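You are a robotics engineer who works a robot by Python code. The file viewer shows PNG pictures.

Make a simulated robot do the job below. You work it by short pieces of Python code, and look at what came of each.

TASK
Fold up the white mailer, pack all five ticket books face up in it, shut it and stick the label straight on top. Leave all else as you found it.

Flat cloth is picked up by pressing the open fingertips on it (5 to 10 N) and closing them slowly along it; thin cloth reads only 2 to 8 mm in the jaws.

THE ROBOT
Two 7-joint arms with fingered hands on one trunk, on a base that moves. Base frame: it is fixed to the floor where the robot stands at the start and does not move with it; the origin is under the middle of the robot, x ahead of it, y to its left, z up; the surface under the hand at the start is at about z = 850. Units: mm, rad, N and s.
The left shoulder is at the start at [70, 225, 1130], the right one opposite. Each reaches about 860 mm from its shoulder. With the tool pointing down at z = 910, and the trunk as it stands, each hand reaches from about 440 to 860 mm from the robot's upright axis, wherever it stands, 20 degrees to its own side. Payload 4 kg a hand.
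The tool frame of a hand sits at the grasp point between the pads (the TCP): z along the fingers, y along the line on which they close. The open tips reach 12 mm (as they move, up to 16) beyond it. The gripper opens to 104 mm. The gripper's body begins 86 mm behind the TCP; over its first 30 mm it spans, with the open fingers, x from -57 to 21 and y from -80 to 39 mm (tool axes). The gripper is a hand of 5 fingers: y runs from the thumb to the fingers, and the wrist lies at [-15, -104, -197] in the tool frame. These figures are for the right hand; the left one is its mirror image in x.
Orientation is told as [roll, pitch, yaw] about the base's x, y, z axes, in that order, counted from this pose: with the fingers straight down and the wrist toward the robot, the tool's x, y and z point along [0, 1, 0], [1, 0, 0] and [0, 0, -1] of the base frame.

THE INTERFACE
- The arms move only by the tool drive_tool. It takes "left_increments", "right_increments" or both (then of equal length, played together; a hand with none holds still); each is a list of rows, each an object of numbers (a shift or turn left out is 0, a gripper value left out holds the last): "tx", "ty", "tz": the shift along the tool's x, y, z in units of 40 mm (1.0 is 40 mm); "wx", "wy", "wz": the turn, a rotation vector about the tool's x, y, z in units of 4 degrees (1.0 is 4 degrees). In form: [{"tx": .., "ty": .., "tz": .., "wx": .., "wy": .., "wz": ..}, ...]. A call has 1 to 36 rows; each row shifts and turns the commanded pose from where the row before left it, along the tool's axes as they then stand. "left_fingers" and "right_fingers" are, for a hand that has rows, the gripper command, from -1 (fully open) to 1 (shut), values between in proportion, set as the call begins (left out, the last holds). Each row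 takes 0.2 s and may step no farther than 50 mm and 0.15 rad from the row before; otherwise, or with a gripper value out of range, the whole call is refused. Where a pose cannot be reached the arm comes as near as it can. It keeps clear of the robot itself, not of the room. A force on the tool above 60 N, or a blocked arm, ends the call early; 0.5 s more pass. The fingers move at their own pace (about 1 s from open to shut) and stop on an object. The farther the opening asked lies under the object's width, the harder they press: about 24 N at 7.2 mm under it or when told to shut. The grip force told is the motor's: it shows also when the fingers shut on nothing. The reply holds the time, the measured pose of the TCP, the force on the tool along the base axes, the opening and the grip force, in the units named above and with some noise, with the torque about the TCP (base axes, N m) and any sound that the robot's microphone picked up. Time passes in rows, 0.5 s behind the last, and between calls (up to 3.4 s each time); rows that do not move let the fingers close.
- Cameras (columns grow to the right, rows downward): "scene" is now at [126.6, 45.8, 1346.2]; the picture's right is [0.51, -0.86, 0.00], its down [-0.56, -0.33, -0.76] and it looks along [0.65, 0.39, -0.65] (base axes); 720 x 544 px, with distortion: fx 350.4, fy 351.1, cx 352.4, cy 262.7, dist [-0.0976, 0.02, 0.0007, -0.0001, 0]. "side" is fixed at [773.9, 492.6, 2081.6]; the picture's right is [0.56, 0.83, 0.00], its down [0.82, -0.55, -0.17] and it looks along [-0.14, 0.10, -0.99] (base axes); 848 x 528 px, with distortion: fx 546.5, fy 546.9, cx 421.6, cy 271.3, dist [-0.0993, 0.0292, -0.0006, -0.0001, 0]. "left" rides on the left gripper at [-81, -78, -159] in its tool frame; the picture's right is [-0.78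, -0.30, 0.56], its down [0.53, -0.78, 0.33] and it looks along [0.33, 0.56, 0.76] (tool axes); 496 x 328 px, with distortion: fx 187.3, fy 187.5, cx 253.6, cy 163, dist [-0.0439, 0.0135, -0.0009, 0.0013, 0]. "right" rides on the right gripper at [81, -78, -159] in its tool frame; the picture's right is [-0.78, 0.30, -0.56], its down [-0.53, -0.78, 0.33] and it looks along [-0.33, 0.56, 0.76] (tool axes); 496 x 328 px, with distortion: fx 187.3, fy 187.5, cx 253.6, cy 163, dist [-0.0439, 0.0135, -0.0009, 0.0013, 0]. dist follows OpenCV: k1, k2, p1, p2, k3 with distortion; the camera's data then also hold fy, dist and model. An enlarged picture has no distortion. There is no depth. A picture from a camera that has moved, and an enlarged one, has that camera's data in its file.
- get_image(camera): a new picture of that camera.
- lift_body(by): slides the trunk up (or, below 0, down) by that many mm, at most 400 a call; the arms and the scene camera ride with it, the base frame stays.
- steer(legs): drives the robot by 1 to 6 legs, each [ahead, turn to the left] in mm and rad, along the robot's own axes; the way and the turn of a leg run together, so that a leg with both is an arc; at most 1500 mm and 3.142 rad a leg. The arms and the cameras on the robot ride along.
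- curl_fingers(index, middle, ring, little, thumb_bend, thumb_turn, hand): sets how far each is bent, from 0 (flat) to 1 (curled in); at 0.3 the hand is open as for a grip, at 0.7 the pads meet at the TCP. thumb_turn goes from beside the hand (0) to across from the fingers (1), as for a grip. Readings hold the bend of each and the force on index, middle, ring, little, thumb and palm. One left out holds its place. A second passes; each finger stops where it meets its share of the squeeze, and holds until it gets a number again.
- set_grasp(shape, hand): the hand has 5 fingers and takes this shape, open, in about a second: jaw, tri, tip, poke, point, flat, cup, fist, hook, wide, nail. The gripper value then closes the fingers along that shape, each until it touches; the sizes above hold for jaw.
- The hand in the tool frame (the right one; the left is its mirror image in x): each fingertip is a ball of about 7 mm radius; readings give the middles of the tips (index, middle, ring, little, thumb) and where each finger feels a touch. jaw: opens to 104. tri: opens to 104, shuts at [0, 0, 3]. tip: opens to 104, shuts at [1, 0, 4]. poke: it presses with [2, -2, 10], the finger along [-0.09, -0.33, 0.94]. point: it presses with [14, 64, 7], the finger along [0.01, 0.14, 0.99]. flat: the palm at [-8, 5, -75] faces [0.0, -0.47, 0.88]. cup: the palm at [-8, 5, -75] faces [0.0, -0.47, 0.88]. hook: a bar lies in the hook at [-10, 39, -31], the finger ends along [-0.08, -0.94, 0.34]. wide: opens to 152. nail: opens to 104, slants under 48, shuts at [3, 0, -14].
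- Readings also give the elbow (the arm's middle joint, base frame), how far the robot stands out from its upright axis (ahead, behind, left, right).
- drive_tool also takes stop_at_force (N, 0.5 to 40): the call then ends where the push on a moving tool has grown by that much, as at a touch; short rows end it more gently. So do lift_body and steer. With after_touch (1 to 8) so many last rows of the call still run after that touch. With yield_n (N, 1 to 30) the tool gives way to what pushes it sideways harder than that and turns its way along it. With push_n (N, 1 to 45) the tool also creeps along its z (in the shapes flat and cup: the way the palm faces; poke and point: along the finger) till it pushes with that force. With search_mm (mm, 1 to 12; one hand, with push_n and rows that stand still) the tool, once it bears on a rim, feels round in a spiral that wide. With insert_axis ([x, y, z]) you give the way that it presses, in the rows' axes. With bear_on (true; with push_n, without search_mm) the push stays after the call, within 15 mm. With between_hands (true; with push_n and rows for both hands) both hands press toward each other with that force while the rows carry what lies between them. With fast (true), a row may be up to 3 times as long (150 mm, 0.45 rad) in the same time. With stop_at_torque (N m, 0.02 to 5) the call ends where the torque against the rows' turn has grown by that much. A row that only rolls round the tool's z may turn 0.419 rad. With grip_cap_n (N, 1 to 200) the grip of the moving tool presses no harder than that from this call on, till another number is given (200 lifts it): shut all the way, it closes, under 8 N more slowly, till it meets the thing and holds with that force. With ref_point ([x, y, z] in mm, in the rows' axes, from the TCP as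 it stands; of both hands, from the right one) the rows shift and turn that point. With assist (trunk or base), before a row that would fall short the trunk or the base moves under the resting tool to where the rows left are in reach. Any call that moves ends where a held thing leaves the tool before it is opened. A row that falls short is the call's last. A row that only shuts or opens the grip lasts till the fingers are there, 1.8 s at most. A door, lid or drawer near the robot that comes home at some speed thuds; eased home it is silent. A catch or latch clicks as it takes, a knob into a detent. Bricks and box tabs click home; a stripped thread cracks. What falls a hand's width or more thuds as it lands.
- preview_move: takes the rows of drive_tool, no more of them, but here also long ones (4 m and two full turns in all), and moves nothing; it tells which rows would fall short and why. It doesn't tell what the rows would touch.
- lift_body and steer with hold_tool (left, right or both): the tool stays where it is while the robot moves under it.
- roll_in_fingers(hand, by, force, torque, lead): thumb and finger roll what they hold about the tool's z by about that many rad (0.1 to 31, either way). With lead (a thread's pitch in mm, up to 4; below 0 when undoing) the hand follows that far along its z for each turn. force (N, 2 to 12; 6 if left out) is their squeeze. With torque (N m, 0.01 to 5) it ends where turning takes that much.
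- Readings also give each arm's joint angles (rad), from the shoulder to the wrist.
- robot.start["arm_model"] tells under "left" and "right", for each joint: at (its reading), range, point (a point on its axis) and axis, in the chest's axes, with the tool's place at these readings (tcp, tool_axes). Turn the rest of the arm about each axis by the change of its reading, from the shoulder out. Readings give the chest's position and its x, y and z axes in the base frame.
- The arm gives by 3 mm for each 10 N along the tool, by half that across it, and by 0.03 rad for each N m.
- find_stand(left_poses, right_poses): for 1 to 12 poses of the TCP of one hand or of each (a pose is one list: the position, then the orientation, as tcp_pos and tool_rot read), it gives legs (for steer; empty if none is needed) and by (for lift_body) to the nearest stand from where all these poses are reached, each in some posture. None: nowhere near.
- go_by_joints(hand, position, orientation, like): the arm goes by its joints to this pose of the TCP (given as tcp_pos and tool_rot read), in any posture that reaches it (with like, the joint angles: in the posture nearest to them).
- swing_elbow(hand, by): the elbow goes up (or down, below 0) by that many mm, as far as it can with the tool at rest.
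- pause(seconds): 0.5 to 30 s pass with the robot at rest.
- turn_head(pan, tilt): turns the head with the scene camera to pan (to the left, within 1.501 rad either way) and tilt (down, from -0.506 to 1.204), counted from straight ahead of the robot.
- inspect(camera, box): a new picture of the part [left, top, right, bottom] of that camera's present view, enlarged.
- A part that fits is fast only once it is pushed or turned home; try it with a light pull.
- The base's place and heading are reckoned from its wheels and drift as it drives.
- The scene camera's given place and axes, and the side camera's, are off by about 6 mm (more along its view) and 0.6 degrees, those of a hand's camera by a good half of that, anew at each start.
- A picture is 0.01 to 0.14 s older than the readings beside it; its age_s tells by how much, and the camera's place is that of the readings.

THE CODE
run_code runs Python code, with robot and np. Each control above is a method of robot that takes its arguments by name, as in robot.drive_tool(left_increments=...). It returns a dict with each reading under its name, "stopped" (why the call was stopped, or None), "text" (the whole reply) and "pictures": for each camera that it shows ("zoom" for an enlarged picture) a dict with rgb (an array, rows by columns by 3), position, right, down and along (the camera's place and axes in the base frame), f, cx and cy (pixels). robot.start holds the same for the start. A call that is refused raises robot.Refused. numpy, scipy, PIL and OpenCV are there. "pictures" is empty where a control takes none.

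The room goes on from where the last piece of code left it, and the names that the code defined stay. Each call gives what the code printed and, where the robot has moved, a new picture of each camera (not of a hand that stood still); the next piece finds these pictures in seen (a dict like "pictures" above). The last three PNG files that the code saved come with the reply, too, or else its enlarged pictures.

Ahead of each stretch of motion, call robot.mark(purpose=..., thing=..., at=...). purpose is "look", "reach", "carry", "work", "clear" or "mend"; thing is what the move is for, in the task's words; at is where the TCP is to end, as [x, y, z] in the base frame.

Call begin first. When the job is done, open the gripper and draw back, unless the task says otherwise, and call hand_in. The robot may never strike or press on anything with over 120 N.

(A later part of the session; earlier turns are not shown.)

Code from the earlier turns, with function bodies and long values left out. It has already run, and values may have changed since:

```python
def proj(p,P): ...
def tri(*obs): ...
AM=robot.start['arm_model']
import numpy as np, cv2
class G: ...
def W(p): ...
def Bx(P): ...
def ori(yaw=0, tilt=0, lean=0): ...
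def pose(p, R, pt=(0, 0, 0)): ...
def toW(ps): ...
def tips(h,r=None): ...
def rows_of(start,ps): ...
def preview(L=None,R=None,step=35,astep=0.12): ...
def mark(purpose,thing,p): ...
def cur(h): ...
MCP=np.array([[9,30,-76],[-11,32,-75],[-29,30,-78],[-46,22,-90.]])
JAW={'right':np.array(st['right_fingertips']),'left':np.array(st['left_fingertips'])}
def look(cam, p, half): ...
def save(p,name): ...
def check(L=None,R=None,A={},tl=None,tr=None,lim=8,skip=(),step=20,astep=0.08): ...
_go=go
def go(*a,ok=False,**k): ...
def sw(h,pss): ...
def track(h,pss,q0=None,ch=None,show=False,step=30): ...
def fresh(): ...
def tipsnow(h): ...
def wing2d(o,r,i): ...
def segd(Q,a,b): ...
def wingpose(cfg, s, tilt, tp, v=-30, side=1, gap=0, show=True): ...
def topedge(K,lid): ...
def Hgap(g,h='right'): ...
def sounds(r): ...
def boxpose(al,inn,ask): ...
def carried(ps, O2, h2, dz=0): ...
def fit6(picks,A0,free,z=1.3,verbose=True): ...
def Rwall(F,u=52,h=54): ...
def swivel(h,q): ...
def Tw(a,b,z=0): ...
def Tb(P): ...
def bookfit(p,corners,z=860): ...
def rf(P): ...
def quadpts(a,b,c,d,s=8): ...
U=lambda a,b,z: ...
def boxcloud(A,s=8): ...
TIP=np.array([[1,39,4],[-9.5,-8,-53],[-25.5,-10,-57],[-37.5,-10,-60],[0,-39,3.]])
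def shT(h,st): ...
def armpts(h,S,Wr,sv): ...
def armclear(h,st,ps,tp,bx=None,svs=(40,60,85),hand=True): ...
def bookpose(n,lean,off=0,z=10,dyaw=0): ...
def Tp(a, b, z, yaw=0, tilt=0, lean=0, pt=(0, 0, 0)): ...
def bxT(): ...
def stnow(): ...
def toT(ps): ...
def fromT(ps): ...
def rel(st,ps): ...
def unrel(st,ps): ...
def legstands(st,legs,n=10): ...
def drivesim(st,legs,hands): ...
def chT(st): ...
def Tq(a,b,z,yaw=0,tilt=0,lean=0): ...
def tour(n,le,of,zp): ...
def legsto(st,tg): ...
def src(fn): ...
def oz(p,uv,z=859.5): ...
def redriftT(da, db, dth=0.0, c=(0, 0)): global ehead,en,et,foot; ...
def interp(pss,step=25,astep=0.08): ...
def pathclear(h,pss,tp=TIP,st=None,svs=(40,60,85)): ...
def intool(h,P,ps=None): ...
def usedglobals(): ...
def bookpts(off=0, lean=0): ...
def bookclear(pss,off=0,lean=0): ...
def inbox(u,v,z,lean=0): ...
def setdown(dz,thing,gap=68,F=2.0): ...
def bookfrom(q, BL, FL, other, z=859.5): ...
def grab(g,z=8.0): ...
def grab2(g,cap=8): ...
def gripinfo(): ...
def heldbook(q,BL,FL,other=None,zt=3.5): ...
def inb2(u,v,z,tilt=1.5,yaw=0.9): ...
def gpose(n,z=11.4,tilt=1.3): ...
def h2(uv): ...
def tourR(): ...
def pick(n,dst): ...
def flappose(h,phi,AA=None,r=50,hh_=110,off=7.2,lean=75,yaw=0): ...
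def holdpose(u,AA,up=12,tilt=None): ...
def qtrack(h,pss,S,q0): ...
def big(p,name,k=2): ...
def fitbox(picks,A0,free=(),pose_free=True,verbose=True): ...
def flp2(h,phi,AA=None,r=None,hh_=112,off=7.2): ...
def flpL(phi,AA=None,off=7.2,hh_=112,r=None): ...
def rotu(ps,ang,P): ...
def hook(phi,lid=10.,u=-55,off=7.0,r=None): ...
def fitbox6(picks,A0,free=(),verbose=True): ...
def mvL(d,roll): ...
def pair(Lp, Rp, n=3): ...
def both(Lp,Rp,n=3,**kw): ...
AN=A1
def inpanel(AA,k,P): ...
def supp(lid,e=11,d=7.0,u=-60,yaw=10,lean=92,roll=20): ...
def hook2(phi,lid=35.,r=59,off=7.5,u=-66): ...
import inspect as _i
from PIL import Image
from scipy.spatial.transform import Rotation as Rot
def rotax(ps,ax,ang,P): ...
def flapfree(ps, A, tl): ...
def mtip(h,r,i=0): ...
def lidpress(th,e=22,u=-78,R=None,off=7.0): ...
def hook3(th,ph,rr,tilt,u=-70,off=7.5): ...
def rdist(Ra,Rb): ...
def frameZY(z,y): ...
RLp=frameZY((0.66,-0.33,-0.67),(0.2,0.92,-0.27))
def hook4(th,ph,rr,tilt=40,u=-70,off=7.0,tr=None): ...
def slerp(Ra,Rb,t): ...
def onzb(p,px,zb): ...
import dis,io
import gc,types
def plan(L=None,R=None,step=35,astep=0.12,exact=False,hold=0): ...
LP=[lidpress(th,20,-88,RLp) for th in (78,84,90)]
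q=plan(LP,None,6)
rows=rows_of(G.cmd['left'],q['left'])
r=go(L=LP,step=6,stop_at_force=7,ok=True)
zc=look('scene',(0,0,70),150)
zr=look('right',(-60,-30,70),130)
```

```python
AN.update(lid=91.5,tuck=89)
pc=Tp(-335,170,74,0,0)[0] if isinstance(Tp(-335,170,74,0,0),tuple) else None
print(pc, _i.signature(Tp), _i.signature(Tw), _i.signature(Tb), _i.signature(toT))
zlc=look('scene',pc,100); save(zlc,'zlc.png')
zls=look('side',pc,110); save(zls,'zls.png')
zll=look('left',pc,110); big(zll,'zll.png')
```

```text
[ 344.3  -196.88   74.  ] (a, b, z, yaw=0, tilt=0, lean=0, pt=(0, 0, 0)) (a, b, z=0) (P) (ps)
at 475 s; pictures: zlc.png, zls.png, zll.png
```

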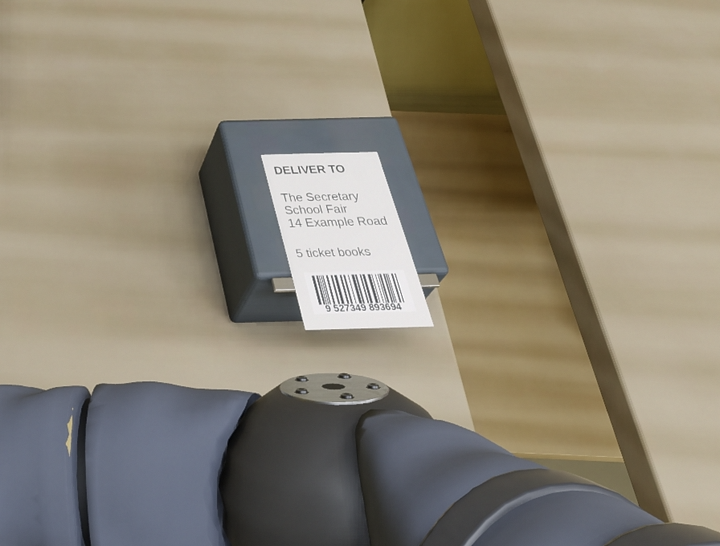

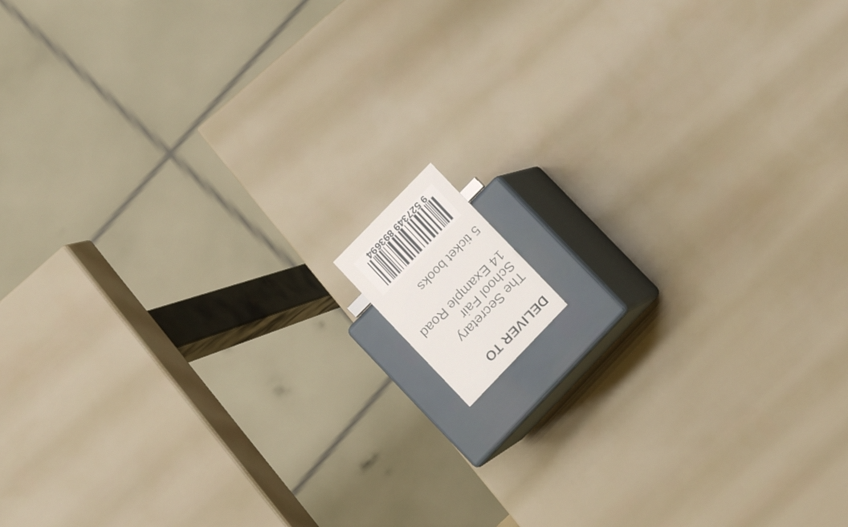

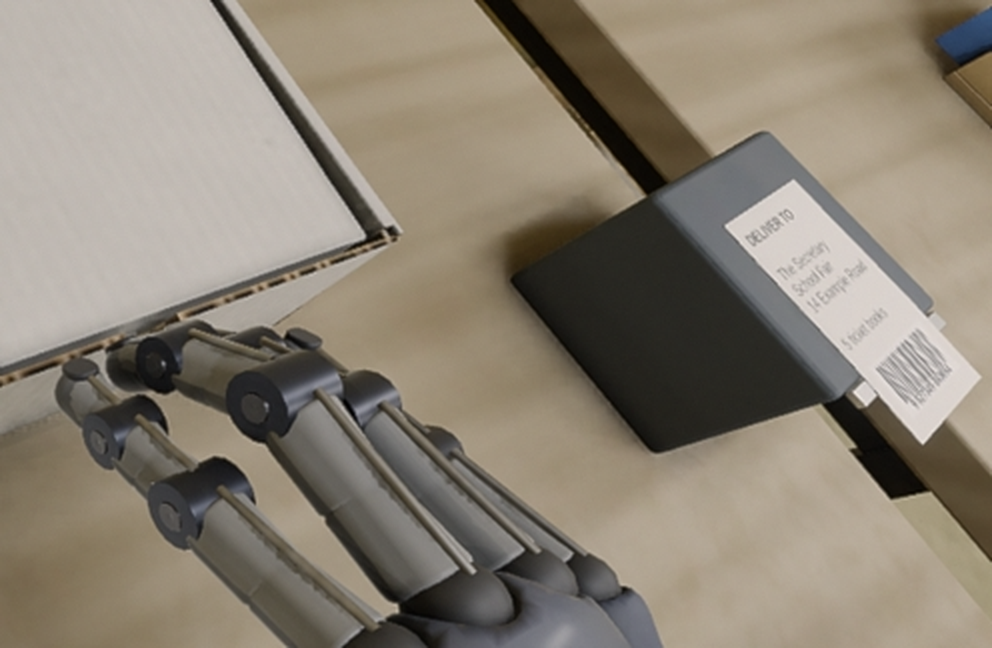

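```python
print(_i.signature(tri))
pts={'BL':((261,154),(568,304),(724,225)),'BR':((377,152),(470,406),(794,179)),'FR':((433,326),(333,263),(981,377)),'FL':((305,330),(431,163),(923,444)),
 'barFL':((274,290),(475,177),(863,408)),'barFR':((439,285),(346,309),(946,324))}
LB={}
for k,(a,b,c) in pts.items():
    out=tri([(zlc,a),(zls,b),(zll,h2(c))]) if len(_i.signature(tri).parameters)==1 else None
    print(k,out)
```

```text
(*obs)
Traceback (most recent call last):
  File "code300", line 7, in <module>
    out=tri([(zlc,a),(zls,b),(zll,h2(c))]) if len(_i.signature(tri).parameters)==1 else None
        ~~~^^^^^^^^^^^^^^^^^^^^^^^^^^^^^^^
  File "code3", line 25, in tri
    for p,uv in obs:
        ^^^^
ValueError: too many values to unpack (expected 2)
at 475 s; pictures: none, as the robot has not moved
```

```python
for k,(a,b,c) in pts.items():
    out=tri((zlc,a),(zls,b),(zll,h2(c)))
    P=out[0] if isinstance(out,tuple) else out
    LB[k]=Bx(P)
    o2=tri((zlc,a),(zll,h2(c))); P2=o2[0] if isinstance(o2,tuple) else o2
    print(k,np.round(LB[k],1),out[1:] if isinstance(out,tuple) else '',np.round(Bx(P2),1),'| z74:',np.round(onzb(zlc,a,74)[:2],1),np.round(onzb(zls,b,74)[:2],1),np.round(onzb(zll,h2(c),74)[:2],1))
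print(np.linalg.norm(LB['BL']-LB['FL']),np.linalg.norm(LB['BR']-LB['FR']),np.linalg.norm(LB['BL']-LB['BR']),np.linalg.norm(LB['FL']-LB['FR']))
pcard=look('side',Bx(Tw(620,230,150)),230); save(pcard,'card.png')
```

```text
BL [ 304.8 -127.3   74.5] (array([1.63, 1.14, 2.54]),) [ 304.6 -128.    75. ] | z74: [ 305.7 -125.2] [ 304.7 -126.2] [ 303.9 -129.7]
BR [ 380.8 -121.8   74. ] (array([1.44, 1.55, 2.78]),) [ 380.2 -122.9   74.7] | z74: [ 381.4 -120.2] [ 380.6 -120.3] [ 378.9 -124.6]
FR [ 389.5 -235.2   73.1] (array([1.32, 1.88, 3.04]),) [ 388.  -236.2   74.1] | z74: [ 389.1 -234.1] [ 390.  -233.3] [ 385.1 -237.4]
FL [ 313.6 -240.9   73.5] (array([1.  , 1.53, 2.44]),) [ 312.6 -241.7   74.2] | z74: [ 313.6 -240. ] [ 314.  -239.4] [ 310.9 -242.8]
barFL [ 299.7 -217.7   72.5] (array([1.64, 1.4 , 2.83]),) [ 298.5 -218.4   73.2] | z74: [ 299.3 -216.6] [ 300.1 -216.3] [ 293.8 -219.4]
barFR [ 399.5 -210.1   72.9] (array([1.62, 1.7 , 3.07]),) [ 397.9 -211.    73.9] | z74: [ 399.  -208.8] [ 400.1 -208.5] [ 394.1 -212.3]
113.96000298582575 113.67992699577216 76.18982822836237 76.14716668044292
at 475 s; pictures: card.png
```

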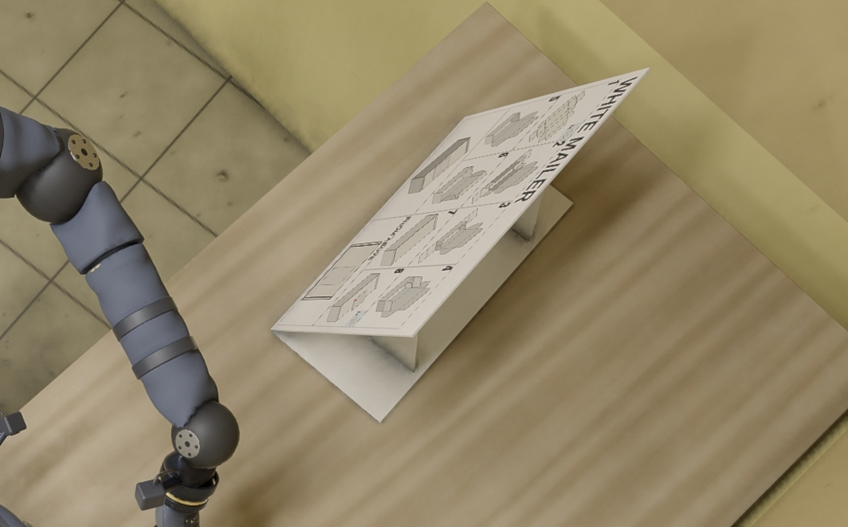

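```python
zq=robot.inspect(camera='scene',box=[0,270,130,380])['pictures']['zoom']; save(zq,'card1.png')
full=robot.get_image(camera='side')['pictures']['side']
zq2=robot.inspect(camera='side',box=[495,105,615,185])['pictures']['zoom']; save(zq2,'card2.png')
import os
print([f for f in os.listdir('.') if 'card' in f])
```

```text
['card2.png', 'card.png', 'card1.png']
at 475 s; pictures: card1.png, card2.png
```

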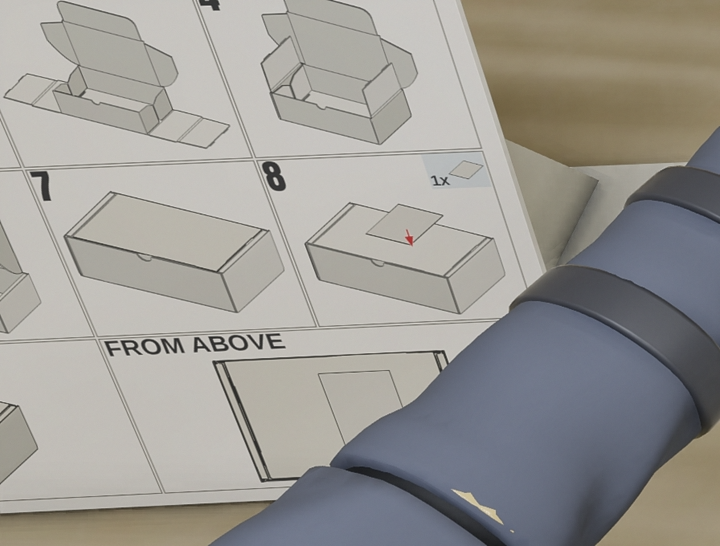

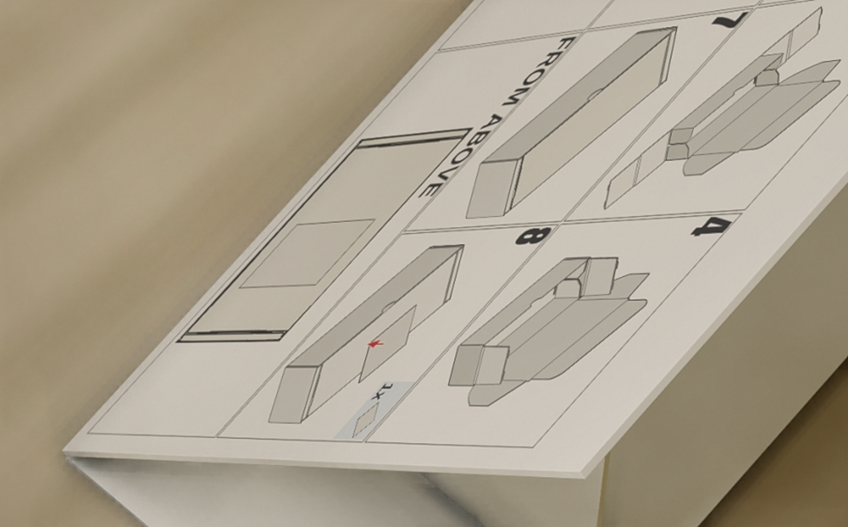

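```python
import cv2
Hm=cv2.getPerspectiveTransform(np.float32([(471,128),(360,141),(177,342),(279,340)]),np.float32([(-120.6,79.5),(-120.6,-79.5),(120.6,-79.5),(120.6,79.5)]))
q=cv2.perspectiveTransform(np.float32([[(374,219),(296,225),(239,288),(317,285)]]),Hm)[0]; print(q,q.mean(0))
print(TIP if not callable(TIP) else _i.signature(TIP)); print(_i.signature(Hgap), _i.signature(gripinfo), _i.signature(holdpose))
print(JAW); print(MCP)
print(r['right_fingertips'], r['right_bend'])
```

```text
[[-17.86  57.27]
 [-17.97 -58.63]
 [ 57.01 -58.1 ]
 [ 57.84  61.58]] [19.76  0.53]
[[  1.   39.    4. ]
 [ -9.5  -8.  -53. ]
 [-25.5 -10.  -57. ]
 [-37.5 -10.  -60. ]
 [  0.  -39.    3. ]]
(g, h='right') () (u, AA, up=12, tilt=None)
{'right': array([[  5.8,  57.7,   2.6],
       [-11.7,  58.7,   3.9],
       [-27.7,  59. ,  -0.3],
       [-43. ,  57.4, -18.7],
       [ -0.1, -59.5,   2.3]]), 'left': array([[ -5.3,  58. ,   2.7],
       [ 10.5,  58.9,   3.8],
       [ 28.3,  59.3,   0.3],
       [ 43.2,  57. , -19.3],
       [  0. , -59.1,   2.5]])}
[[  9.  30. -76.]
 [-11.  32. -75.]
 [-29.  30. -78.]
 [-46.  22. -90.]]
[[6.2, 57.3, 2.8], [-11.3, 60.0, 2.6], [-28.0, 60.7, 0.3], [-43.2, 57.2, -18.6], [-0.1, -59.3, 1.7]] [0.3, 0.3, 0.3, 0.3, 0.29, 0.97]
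at 475 s; pictures: none, as the robot has not moved
```

```python
TL0=np.array(r['left_fingertips'])
w1=pose(np.array((-86,-50,97.)),RLp,TL0[0]); w2=pose(np.array((-72,-25,122.)),RLp,TL0[0])
mark('clear','white mailer lid',w2[0])
r=go(L=[w1,w2],step=14)
print(sounds(r))
zc=look('scene',(0,0,70),150); save(zc,'o2.png')
zr=look('right',(-60,-30,70),130); big(zr,'o3.png')
```

```text
t 476.6 stopped: None
left tcp [-92.4  -83.46 127.5 ] F [0.75 1.01 0.8 ] ff [0.1, 0.1, 0.1, 0.0, 0.0, 0.0] gap 0.2 err [ 1.79  1.39 -1.53]
[]
at 477 s; pictures: scene, left, side, o2.png, o3.png
```

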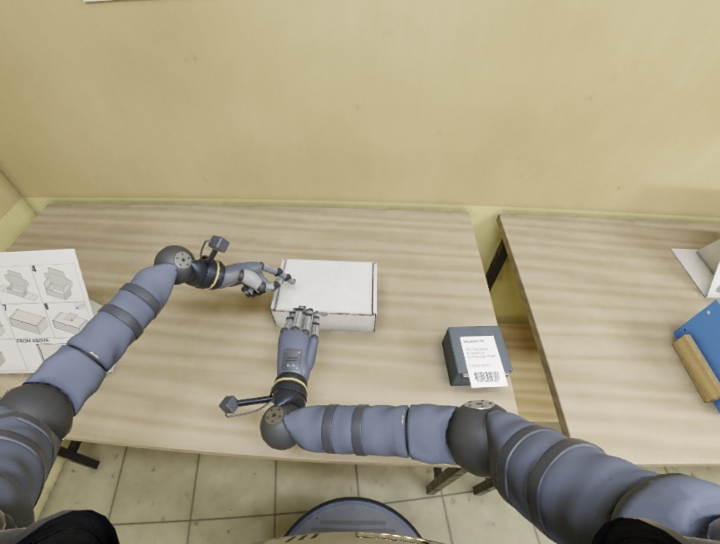

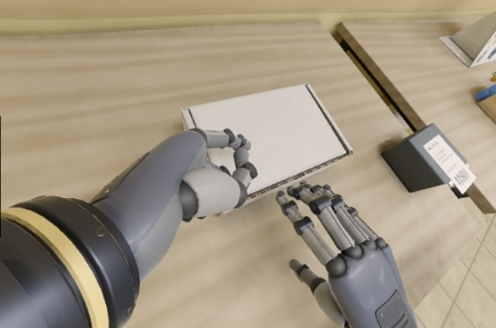

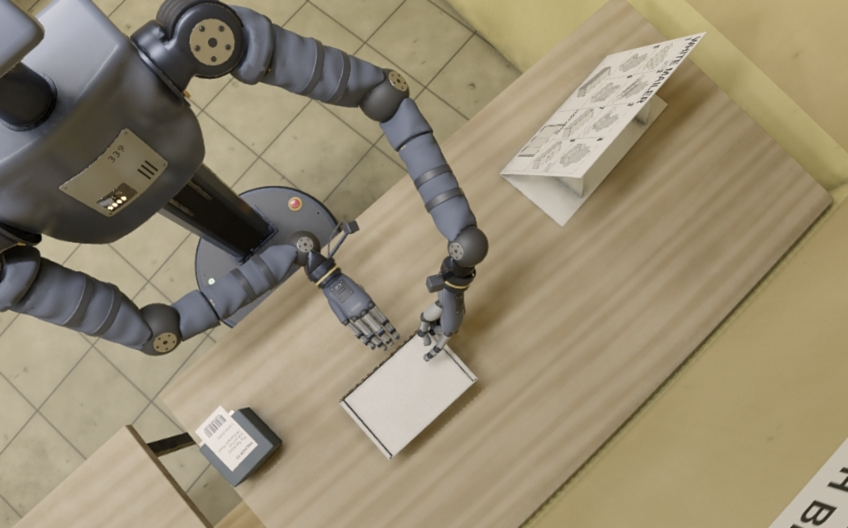

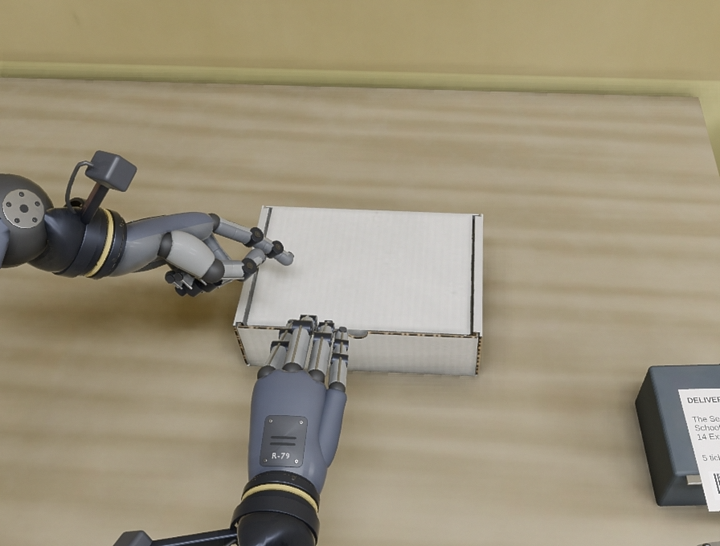

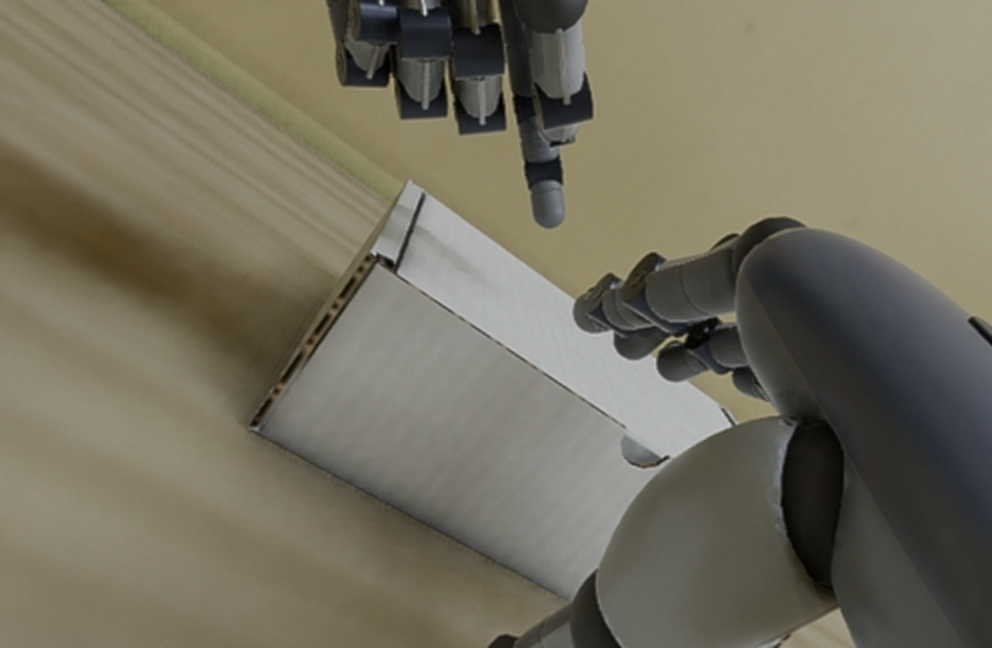

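```python
AN.update(lid=91.7,tuck=89)
E=(LB['FL']+LB['FR'])/2; Bk=(LB['BL']+LB['BR'])/2
dl=(Bk-E); dl[2]=0; dl/=np.linalg.norm(dl); yl=np.degrees(np.arctan2(-dl[0],dl[1])); print(E,yl)
tl_=66
Rg=ori(yl,tl_,0)
gp=np.array([*(E+dl*10.5)[:2],75.5])
pre=(gp-dl*38,Rg)
RP=[(np.array((40,-205,100.)),ori(1,46,0)),(np.array((220,-280,98.)),ori(3,58,0)),(np.array((325,-288,80.)),Rg),pre]
print(sw('right',RP+[(gp,Rg)]))
preview(R=RP+[(gp,Rg),(gp+np.array((0,0,70)),Rg),(np.array((19,-46,150.)),ori(0,tl_,0)),(np.array((19,-46,108.)),ori(0,tl_,0))],step=45)
print(r['right_elbow'],Bx(r['right_elbow']),r['right_joint angles'],r['trunk travel left (down, up)'],stnow())
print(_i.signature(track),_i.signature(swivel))
```

```text
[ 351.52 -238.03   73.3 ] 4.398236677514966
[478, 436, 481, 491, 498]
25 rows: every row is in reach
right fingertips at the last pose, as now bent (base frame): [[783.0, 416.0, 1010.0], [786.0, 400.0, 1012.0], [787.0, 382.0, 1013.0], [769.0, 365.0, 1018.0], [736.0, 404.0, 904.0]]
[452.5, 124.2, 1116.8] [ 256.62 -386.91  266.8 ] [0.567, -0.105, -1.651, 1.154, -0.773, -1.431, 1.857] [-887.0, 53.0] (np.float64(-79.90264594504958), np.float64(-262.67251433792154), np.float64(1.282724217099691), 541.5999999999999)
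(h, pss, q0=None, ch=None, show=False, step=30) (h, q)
at 477 s; pictures: scene, side
```

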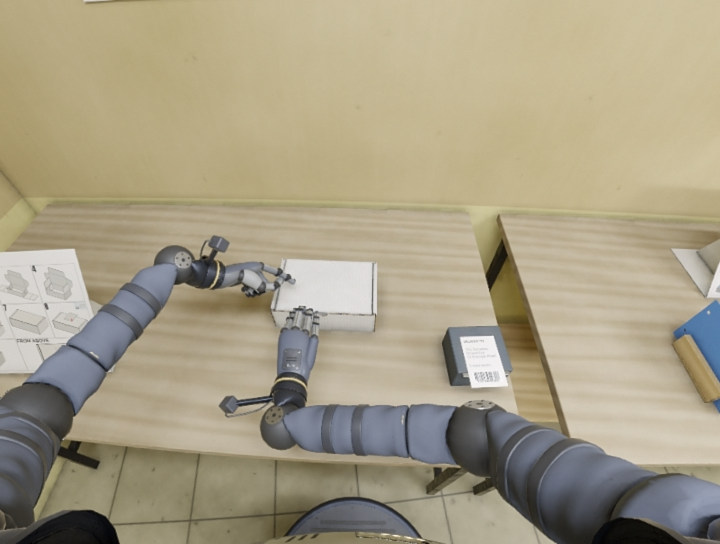

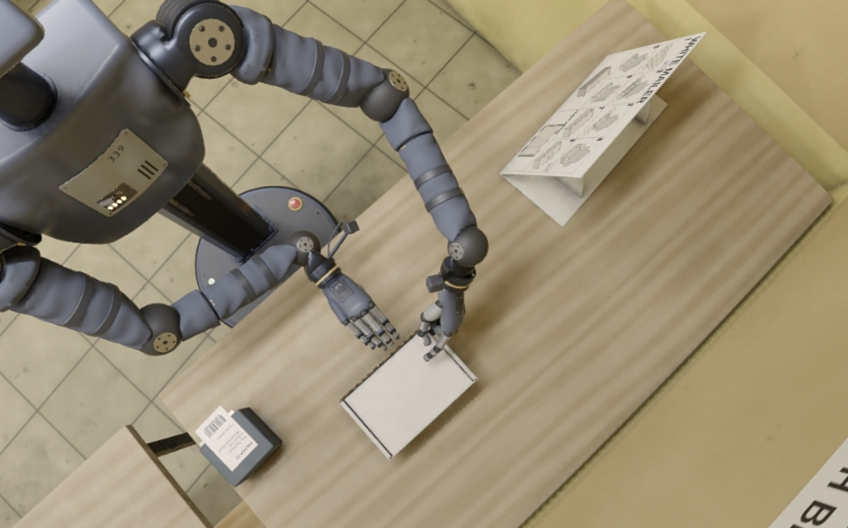

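```python
try:
    out=track('right',RP+[(gp,Rg),(gp+np.array((0,0,70)),Rg),(np.array((19,-46,150.)),ori(0,tl_,0)),(np.array((19,-46,108.)),ori(0,tl_,0))],show=True,step=60)
except Exception as e: print('err',e)
for p in RP+[(gp,Rg)]:
    pts_={'wrist':(-15,-104,-197),'body':(-15,-80,-86),'cam':(81,-78,-159),'thumb':(0,-25,5)}
    print({k:(np.round(Tb(W(p[0]+p[1]@np.array(v)))).tolist()) for k,v in pts_.items()})
print([j['range'] for j in (AM['right']['joints'] if 'joints' in AM['right'] else [])] if isinstance(AM,dict) else '')
```

```text
[  40. -205.  100.] [ 0.37  0.21 -1.57  1.58 -1.09 -1.5   1.75] (0, 6, 0.51) elb [ 360. -437.  236.]
[ 220. -280.   98.] [-0.08  0.67 -1.29  1.77 -1.68 -1.36  2.08] (0, 6, 0.65) elb [ 506. -566.  272.]
[ 325. -288.   80.] [-0.21  0.8  -1.13  1.57 -1.9  -1.42  2.47] (0, 7, 0.53) elb [ 541. -590.  302.]
[ 354. -265.   76.] [-0.13  0.84 -1.16  1.52 -1.85 -1.43  2.54] (0, 7, 0.46) elb [ 551. -571.  309.]
[ 351. -228.   76.] [-0.06  0.82 -1.15  1.49 -1.82 -1.36  2.55] (0, 7, 0.45) elb [ 544. -555.  303.]
[ 351. -228.  146.] [-0.15  0.97 -1.05  1.8  -1.77 -1.29  2.41] (0, 7, 0.59) elb [ 578. -567.  341.]
[ 19. -46. 150.] [ 0.48 -0.   -1.3   1.06 -1.46 -1.24  2.01] (0, 2, 0.4) elb [ 290. -400.  251.]
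[ 19. -46. 108.] [ 0.48 -0.08 -1.33  0.82 -1.51 -1.27  2.19] (0, 2, 0.32) elb [ 264. -402.  254.]
{'wrist': [-47.0, -49.0, 162.0], 'body': [-47.0, 47.0, 102.0], 'cam': [49.0, -5.0, 154.0], 'thumb': [-31.0, 151.0, 79.0]}
{'wrist': [-235.0, -133.0, 114.0], 'body': [-230.0, -27.0, 76.0], 'cam': [-137.0, -91.0, 116.0], 'thumb': [-210.0, 79.0, 74.0]}
{'wrist': [-345.0, -142.0, 65.0], 'body': [-337.0, -31.0, 42.0], 'cam': [-246.0, -103.0, 73.0], 'thumb': [-315.0, 73.0, 55.0]}
{'wrist': [-374.0, -119.0, 61.0], 'body': [-366.0, -8.0, 37.0], 'cam': [-275.0, -81.0, 69.0], 'thumb': [-344.0, 96.0, 51.0]}
{'wrist': [-371.0, -81.0, 61.0], 'body': [-364.0, 29.0, 37.0], 'cam': [-272.0, -43.0, 69.0], 'thumb': [-342.0, 134.0, 51.0]}
[]
at 477 s; pictures: none, as the robot has not moved
```

```python
mark('reach','label',pre[0])
r=go(R=RP,rf=0.31,step=42,astep=0.1)
print(r['right_fingertips'], r['right_finger_gap']); print(tips('right',r))
zr=look('right',E,75); big(zr,'zr.png')
zls=look('side',E,110); save(zls,'zls2.png')
zlc=look('scene',E,100); save(zlc,'zlc2.png')
```

```text
t 480.1 stopped: None
right tcp [ 353.61 -264.91   75.1 ] F [ 0.18 -0.13 -0.5 ] ff [0.0, 0.0, 0.0, 0.0, 0.0, 0.0] gap 37.4 err [-0.02  0.55 -0.4 ]
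[[6.6, 24.9, 3.5], [-10.8, 25.0, 3.6], [-28.4, 25.8, 0.6], [-41.8, 27.1, -12.5], [0.2, -25.9, 3.0]] 37.4
[[ 345.94 -252.13   96.4 ]
 [ 363.27 -250.56   96.44]
 [ 381.01 -251.52   98.39]
 [ 395.31 -261.8   104.92]
 [ 354.05 -272.74   50.23]]
at 480 s; pictures: scene, right, side, zr.png, zls2.png, zlc2.png
```

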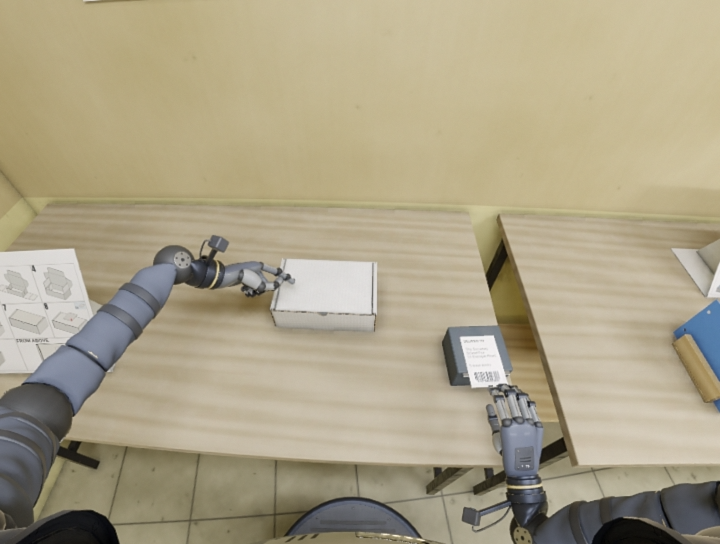

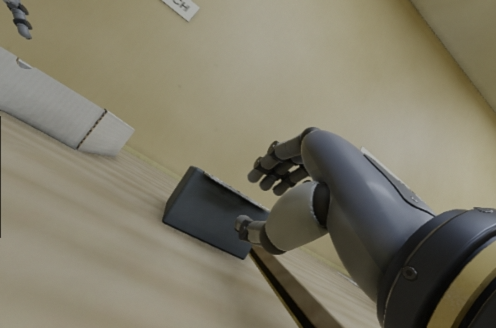

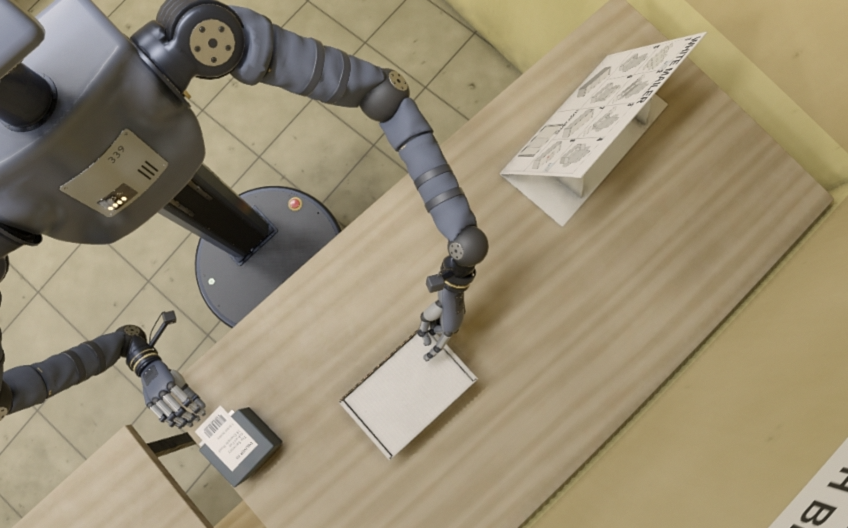

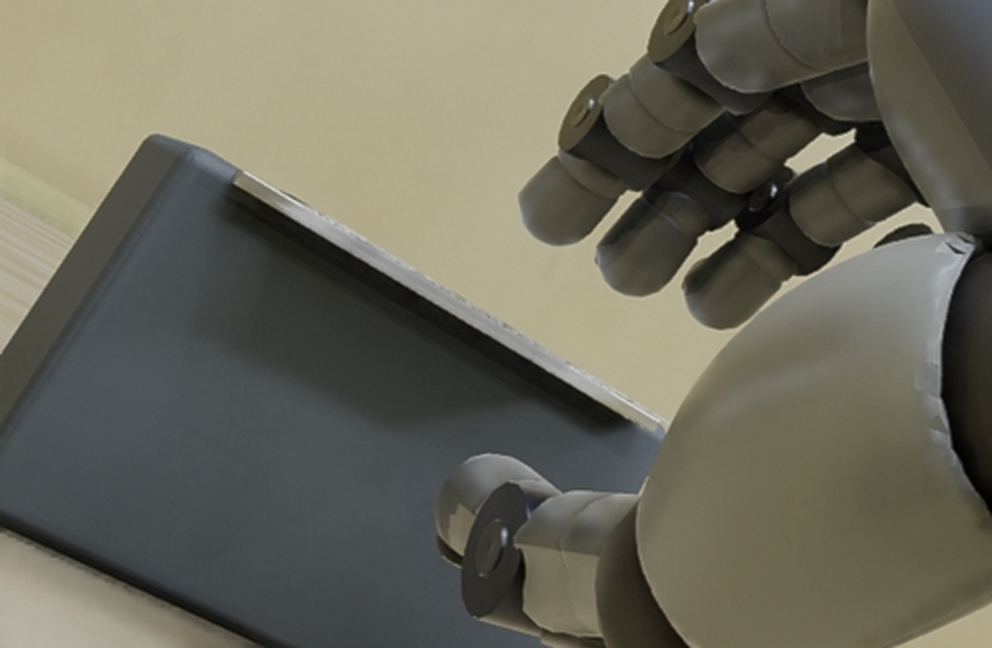

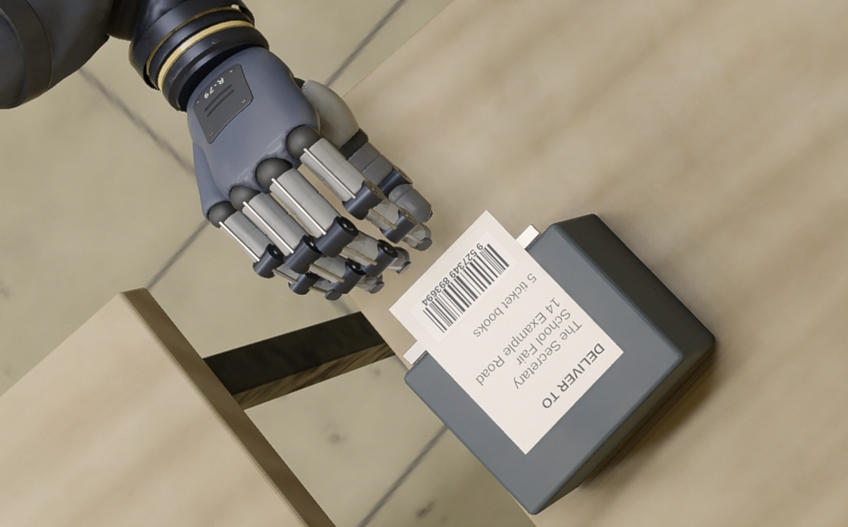

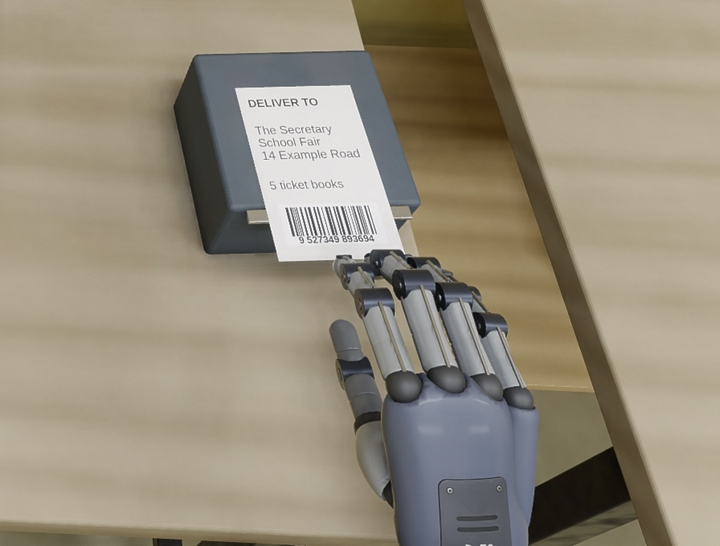

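```python
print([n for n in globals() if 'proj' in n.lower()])
def prj(p,Pb):
    return np.array(proj(p,W(Pb))).ravel()
T5=tips('right',r)
from PIL import ImageDraw
def dots(p,Ps,name,scale=1,rad=7):
    im=Image.fromarray(p['rgb']); im=im.resize((im.width*scale,im.height*scale),Image.LANCZOS); dr=ImageDraw.Draw(im)
    for P,rr_ in Ps:
        q=prj(p,P)*scale+(scale-1)/2; dist=(W(P)-np.array(p['position']))@np.array(p['along']); s=max(2,rr_*p['f']*scale/dist)
        dr.ellipse([q[0]-s,q[1]-s,q[0]+s,q[1]+s],outline=(255,0,0))
    im.save(name)
Ps=[(t,7) for t in T5]+[(LB[k],0) for k in LB]
dots(zr,Ps,'d1.png',2); dots(zls,Ps,'d2.png',1); dots(zlc,Ps,'d3.png',1)
```

```text
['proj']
at 480 s; pictures: d1.png, d2.png, d3.png
```

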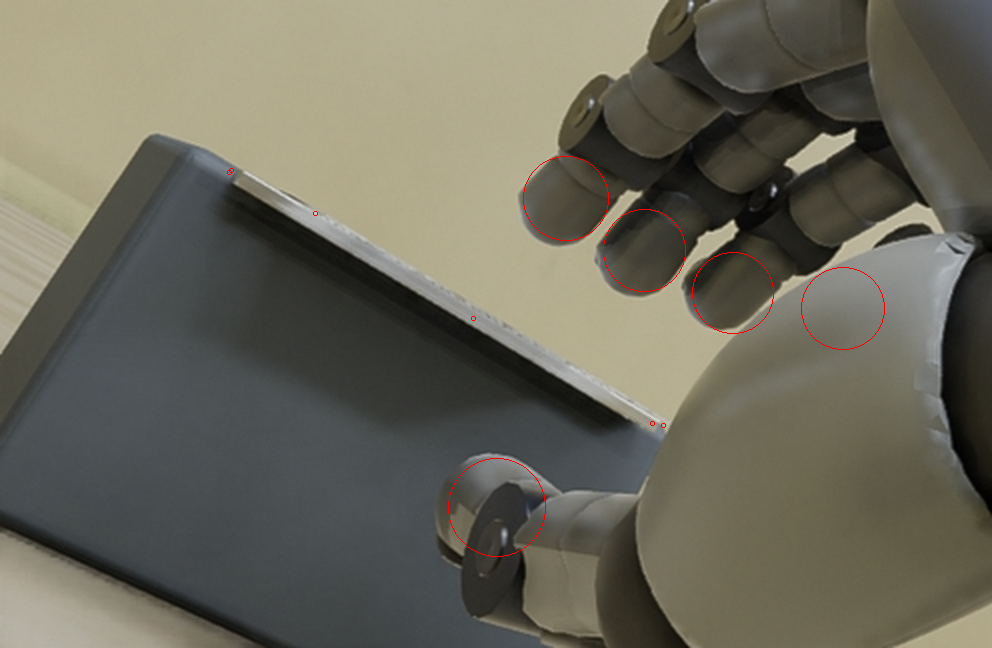

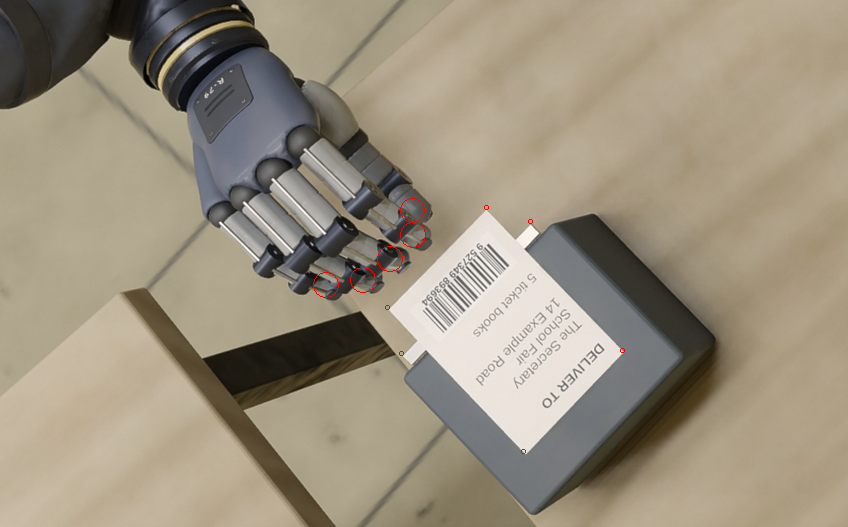

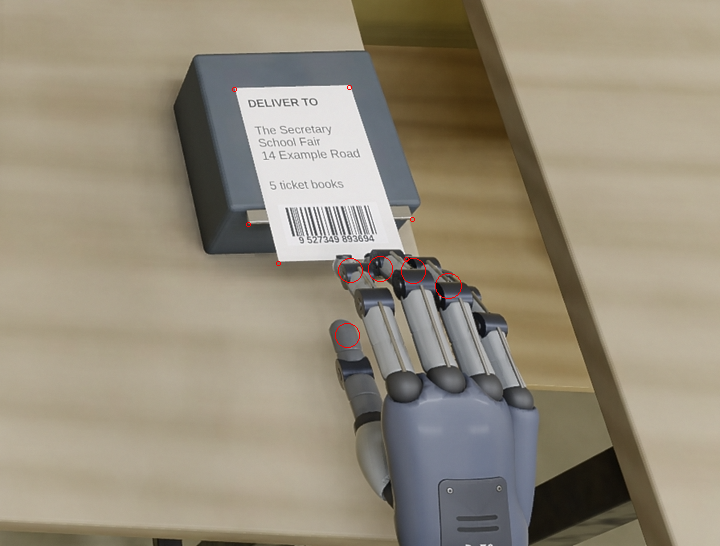

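```python
gp=np.array([*(E+dl*11.5)[:2],75.6])
mark('reach','label',gp)
r=go(R=[(gp,Rg)],rf=0.55,step=14)
if r['stopped'] is None and max(r['right_finger forces'])<1:
    r=go(R=[(gp,Rg)],rf=1,hold=2,grip_cap_n=10)
print(r['right_fingertips'], r['right_finger_gap'], r['right_gripper_force'], r['right_touch']); print(tips('right',r)); print(sounds(r))
zr=look('right',E+dl*20,75); big(zr,'zr.png')
zls=look('side',E+dl*30,110); save(zls,'zls2.png')
zlc=look('scene',E+dl*30,100); save(zlc,'zlc2.png')
```

```text
t 481.3 stopped: None
right tcp [ 351.14 -224.97   74.2 ] F [0.2  0.68 0.1 ] ff [0.0, 0.1, 0.0, 0.1, 0.1, 0.0] gap 22.3 err [ 0.5   1.59 -1.4 ]
t 483.0 stopped: None
right tcp [ 351.01 -224.45   76.8 ] F [-0.15  1.84  3.8 ] ff [6.5, 2.5, 3.7, 0.0, 7.9, 0.0] gap 0.1 err [0.37 2.12 1.2 ]
[[5.2, 5.4, 4.0], [-11.4, 6.4, 3.6], [-28.2, 5.0, 0.6], [-42.4, 1.3, -11.5], [-0.2, -5.9, 2.6]] 0.1 10.2 [[5.5, 1.6, 7.0], [-11.5, 1.9, 6.8], [-28.7, 1.2, 2.7], None, [-0.5, -2.9, -4.9]]
[[ 345.34 -219.07   80.13]
 [ 361.88 -217.67   81.25]
 [ 378.9  -219.59   81.21]
 [ 394.07 -230.95   82.71]
 [ 351.22 -224.42   70.35]]
[]
at 483 s; pictures: scene, right, side, zr.png, zls2.png, zlc2.png
```

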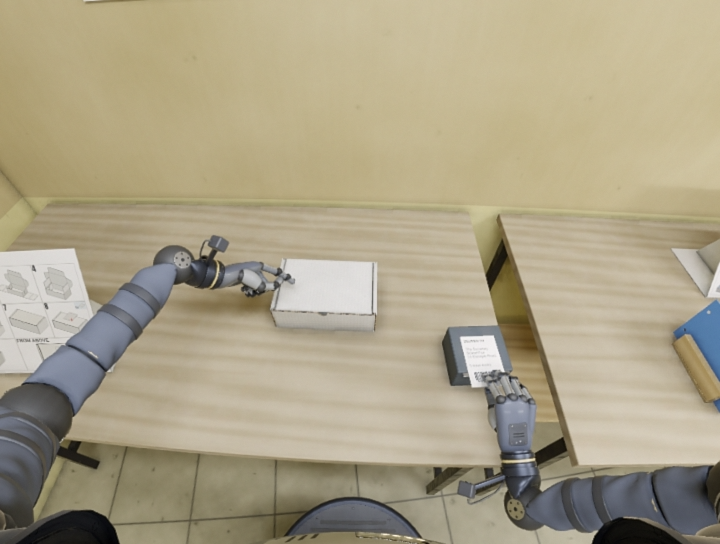

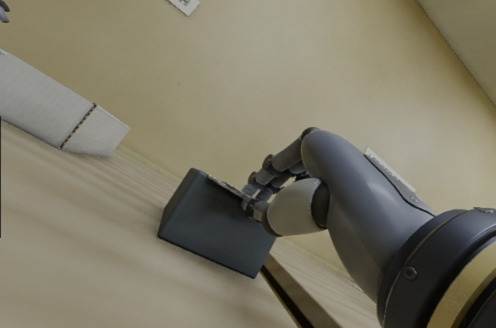

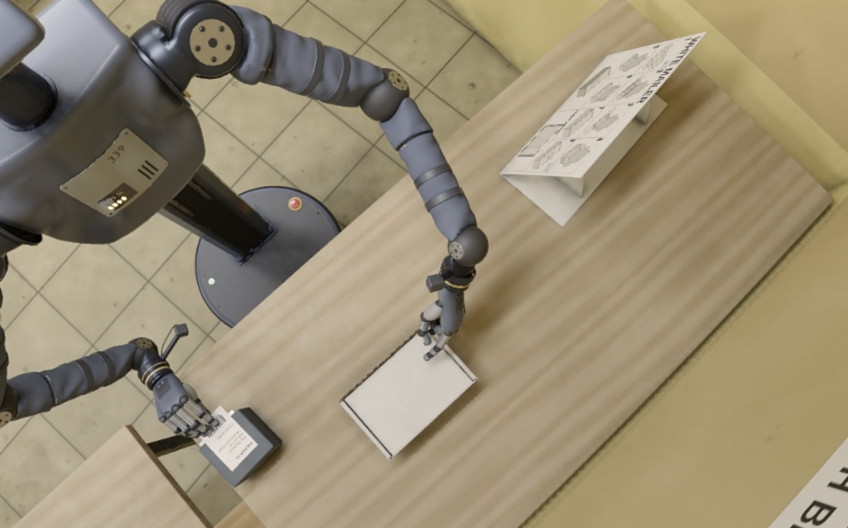

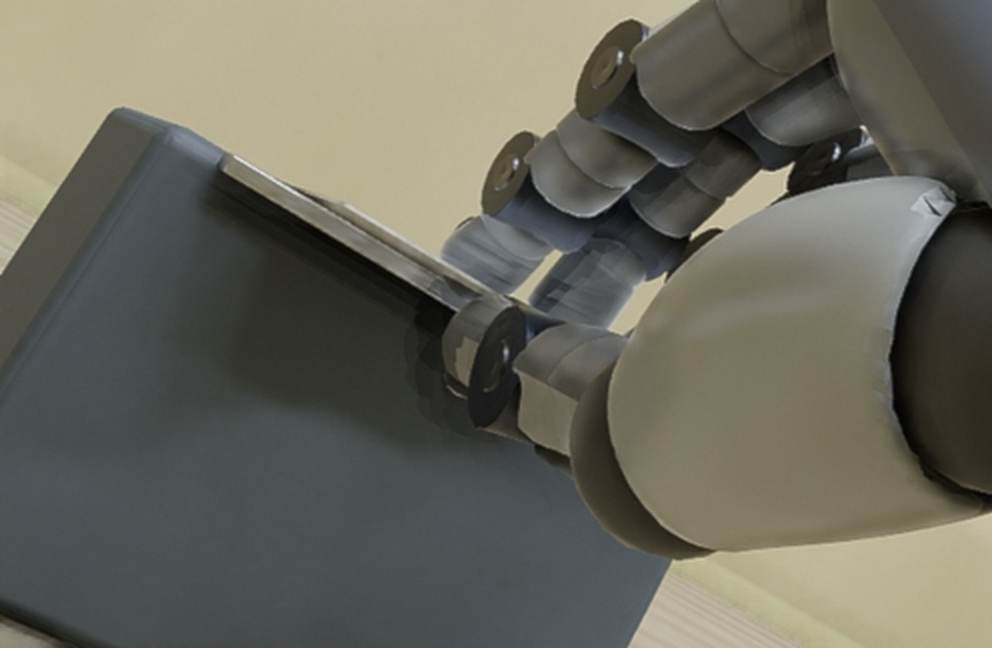

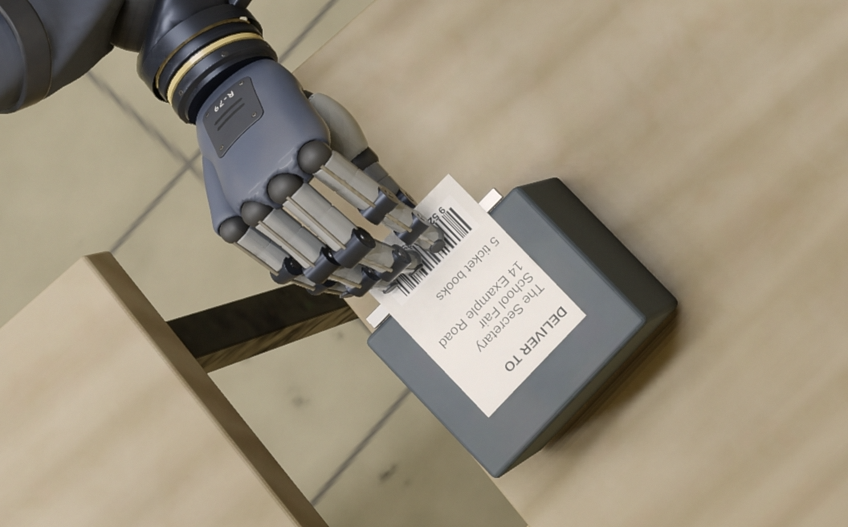

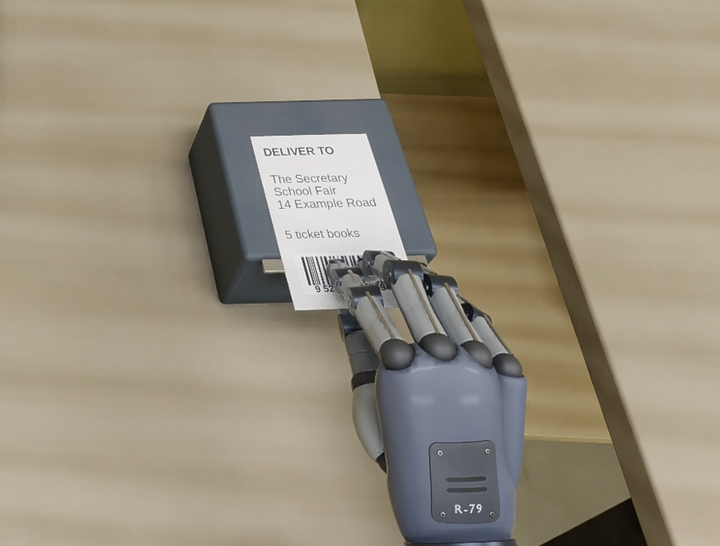

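```python
print(r['right_bend'], r['right_finger forces'], r['right_ft_force'], r['right_moment'])
print(r['text'][-900:])
```

```text
[0.7, 0.7, 0.7, 0.72, 0.7, 1.0] [6.5, 2.5, 3.7, 0.0, 7.9, 0.0] [1.8, 0.4, 3.8] [-0.08, -0.13, -0.02]

right_mean force: [0.44, 0.03, 1.97]
right_moment: [-0.08, -0.13, -0.02]
right_finger_gap: 0.1
right_gripper_force: 10.2
right_shape: jaw
right_bend: [0.7, 0.7, 0.7, 0.72, 0.7, 1.0]
right_finger forces: [6.5, 2.5, 3.7, 0.0, 7.9, 0.0]
right_fingertips: [[5.2, 5.4, 4.0], [-11.4, 6.4, 3.6], [-28.2, 5.0, 0.6], [-42.4, 1.3, -11.5], [-0.2, -5.9, 2.6]]
right_touch: [[5.5, 1.6, 7.0], [-11.5, 1.9, 6.8], [-28.7, 1.2, 2.7], -, [-0.5, -2.9, -4.9]]
right_joint angles: [0.377, 0.848, -1.803, 1.487, -1.504, -1.658, 2.525]
right_elbow: [414.7, -177.2, 1171.5]
right joints allow a turn about the tool's z of: [0.873, -1.92]
trunk travel left (down, up): [-887.0, 53.0]
robot x, y, heading: [187.2, 252.0, 0.171]
stands out: [628.0, 270.0, 491.0, 533.0]
chest position: [184.3, 251.6, 1389.8]
chest axes: [[0.9854, 0.17, 0.0001], [-0.17, 0.9854, -0.0003], [-0.0001, 0.0002, 1.0]]
head pan, tilt: [0.002, 0.852]
at 483 s; pictures: none, as the robot has not moved
```

```python
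ups=[(8,0.3),(20,2),(35,6),(50,11)]
RP=[(gp+dl*f+np.array((0,0,h)),Rg) for h,f in ups]
mark('carry','label',RP[-1][0])
r=go(R=RP,step=6,stop_at_force=6,ok=True)
print(r['right_fingertips'], r['right_finger_gap'], r['right_gripper_force'], r['right_touch']); print(sounds(r))
c0=cur('right')[0]
zr=look('right',c0+dl*40,90); big(zr,'zr.png')
zls=look('side',c0+dl*30-np.array((0,0,20)),110); save(zls,'zls2.png')
zll=look('left',c0+dl*30-np.array((0,0,20)),110); big(zll,'zll2.png')
```

```text
t 485.8 stopped: None
right tcp [ 350.72 -214.31  125.4 ] F [ 0.45  1.05 -0.2 ] ff [4.9, 2.4, 0.0, 0.0, 7.5, 0.0] gap 0.0 err [ 0.92  1.29 -0.2 ]
[[4.9, 5.0, 4.2], [-10.8, 6.3, 4.4], [-27.3, 0.5, 0.0], [-42.4, 1.3, -11.5], [0.5, -5.5, 1.7]] 0.0 10.0 [[5.4, 1.4, 3.8], [-11.6, 0.9, 3.7], None, None, [-0.2, -0.3, 3.2]]
[]
at 486 s; pictures: scene, right, side, zr.png, zls2.png, zll2.png
```

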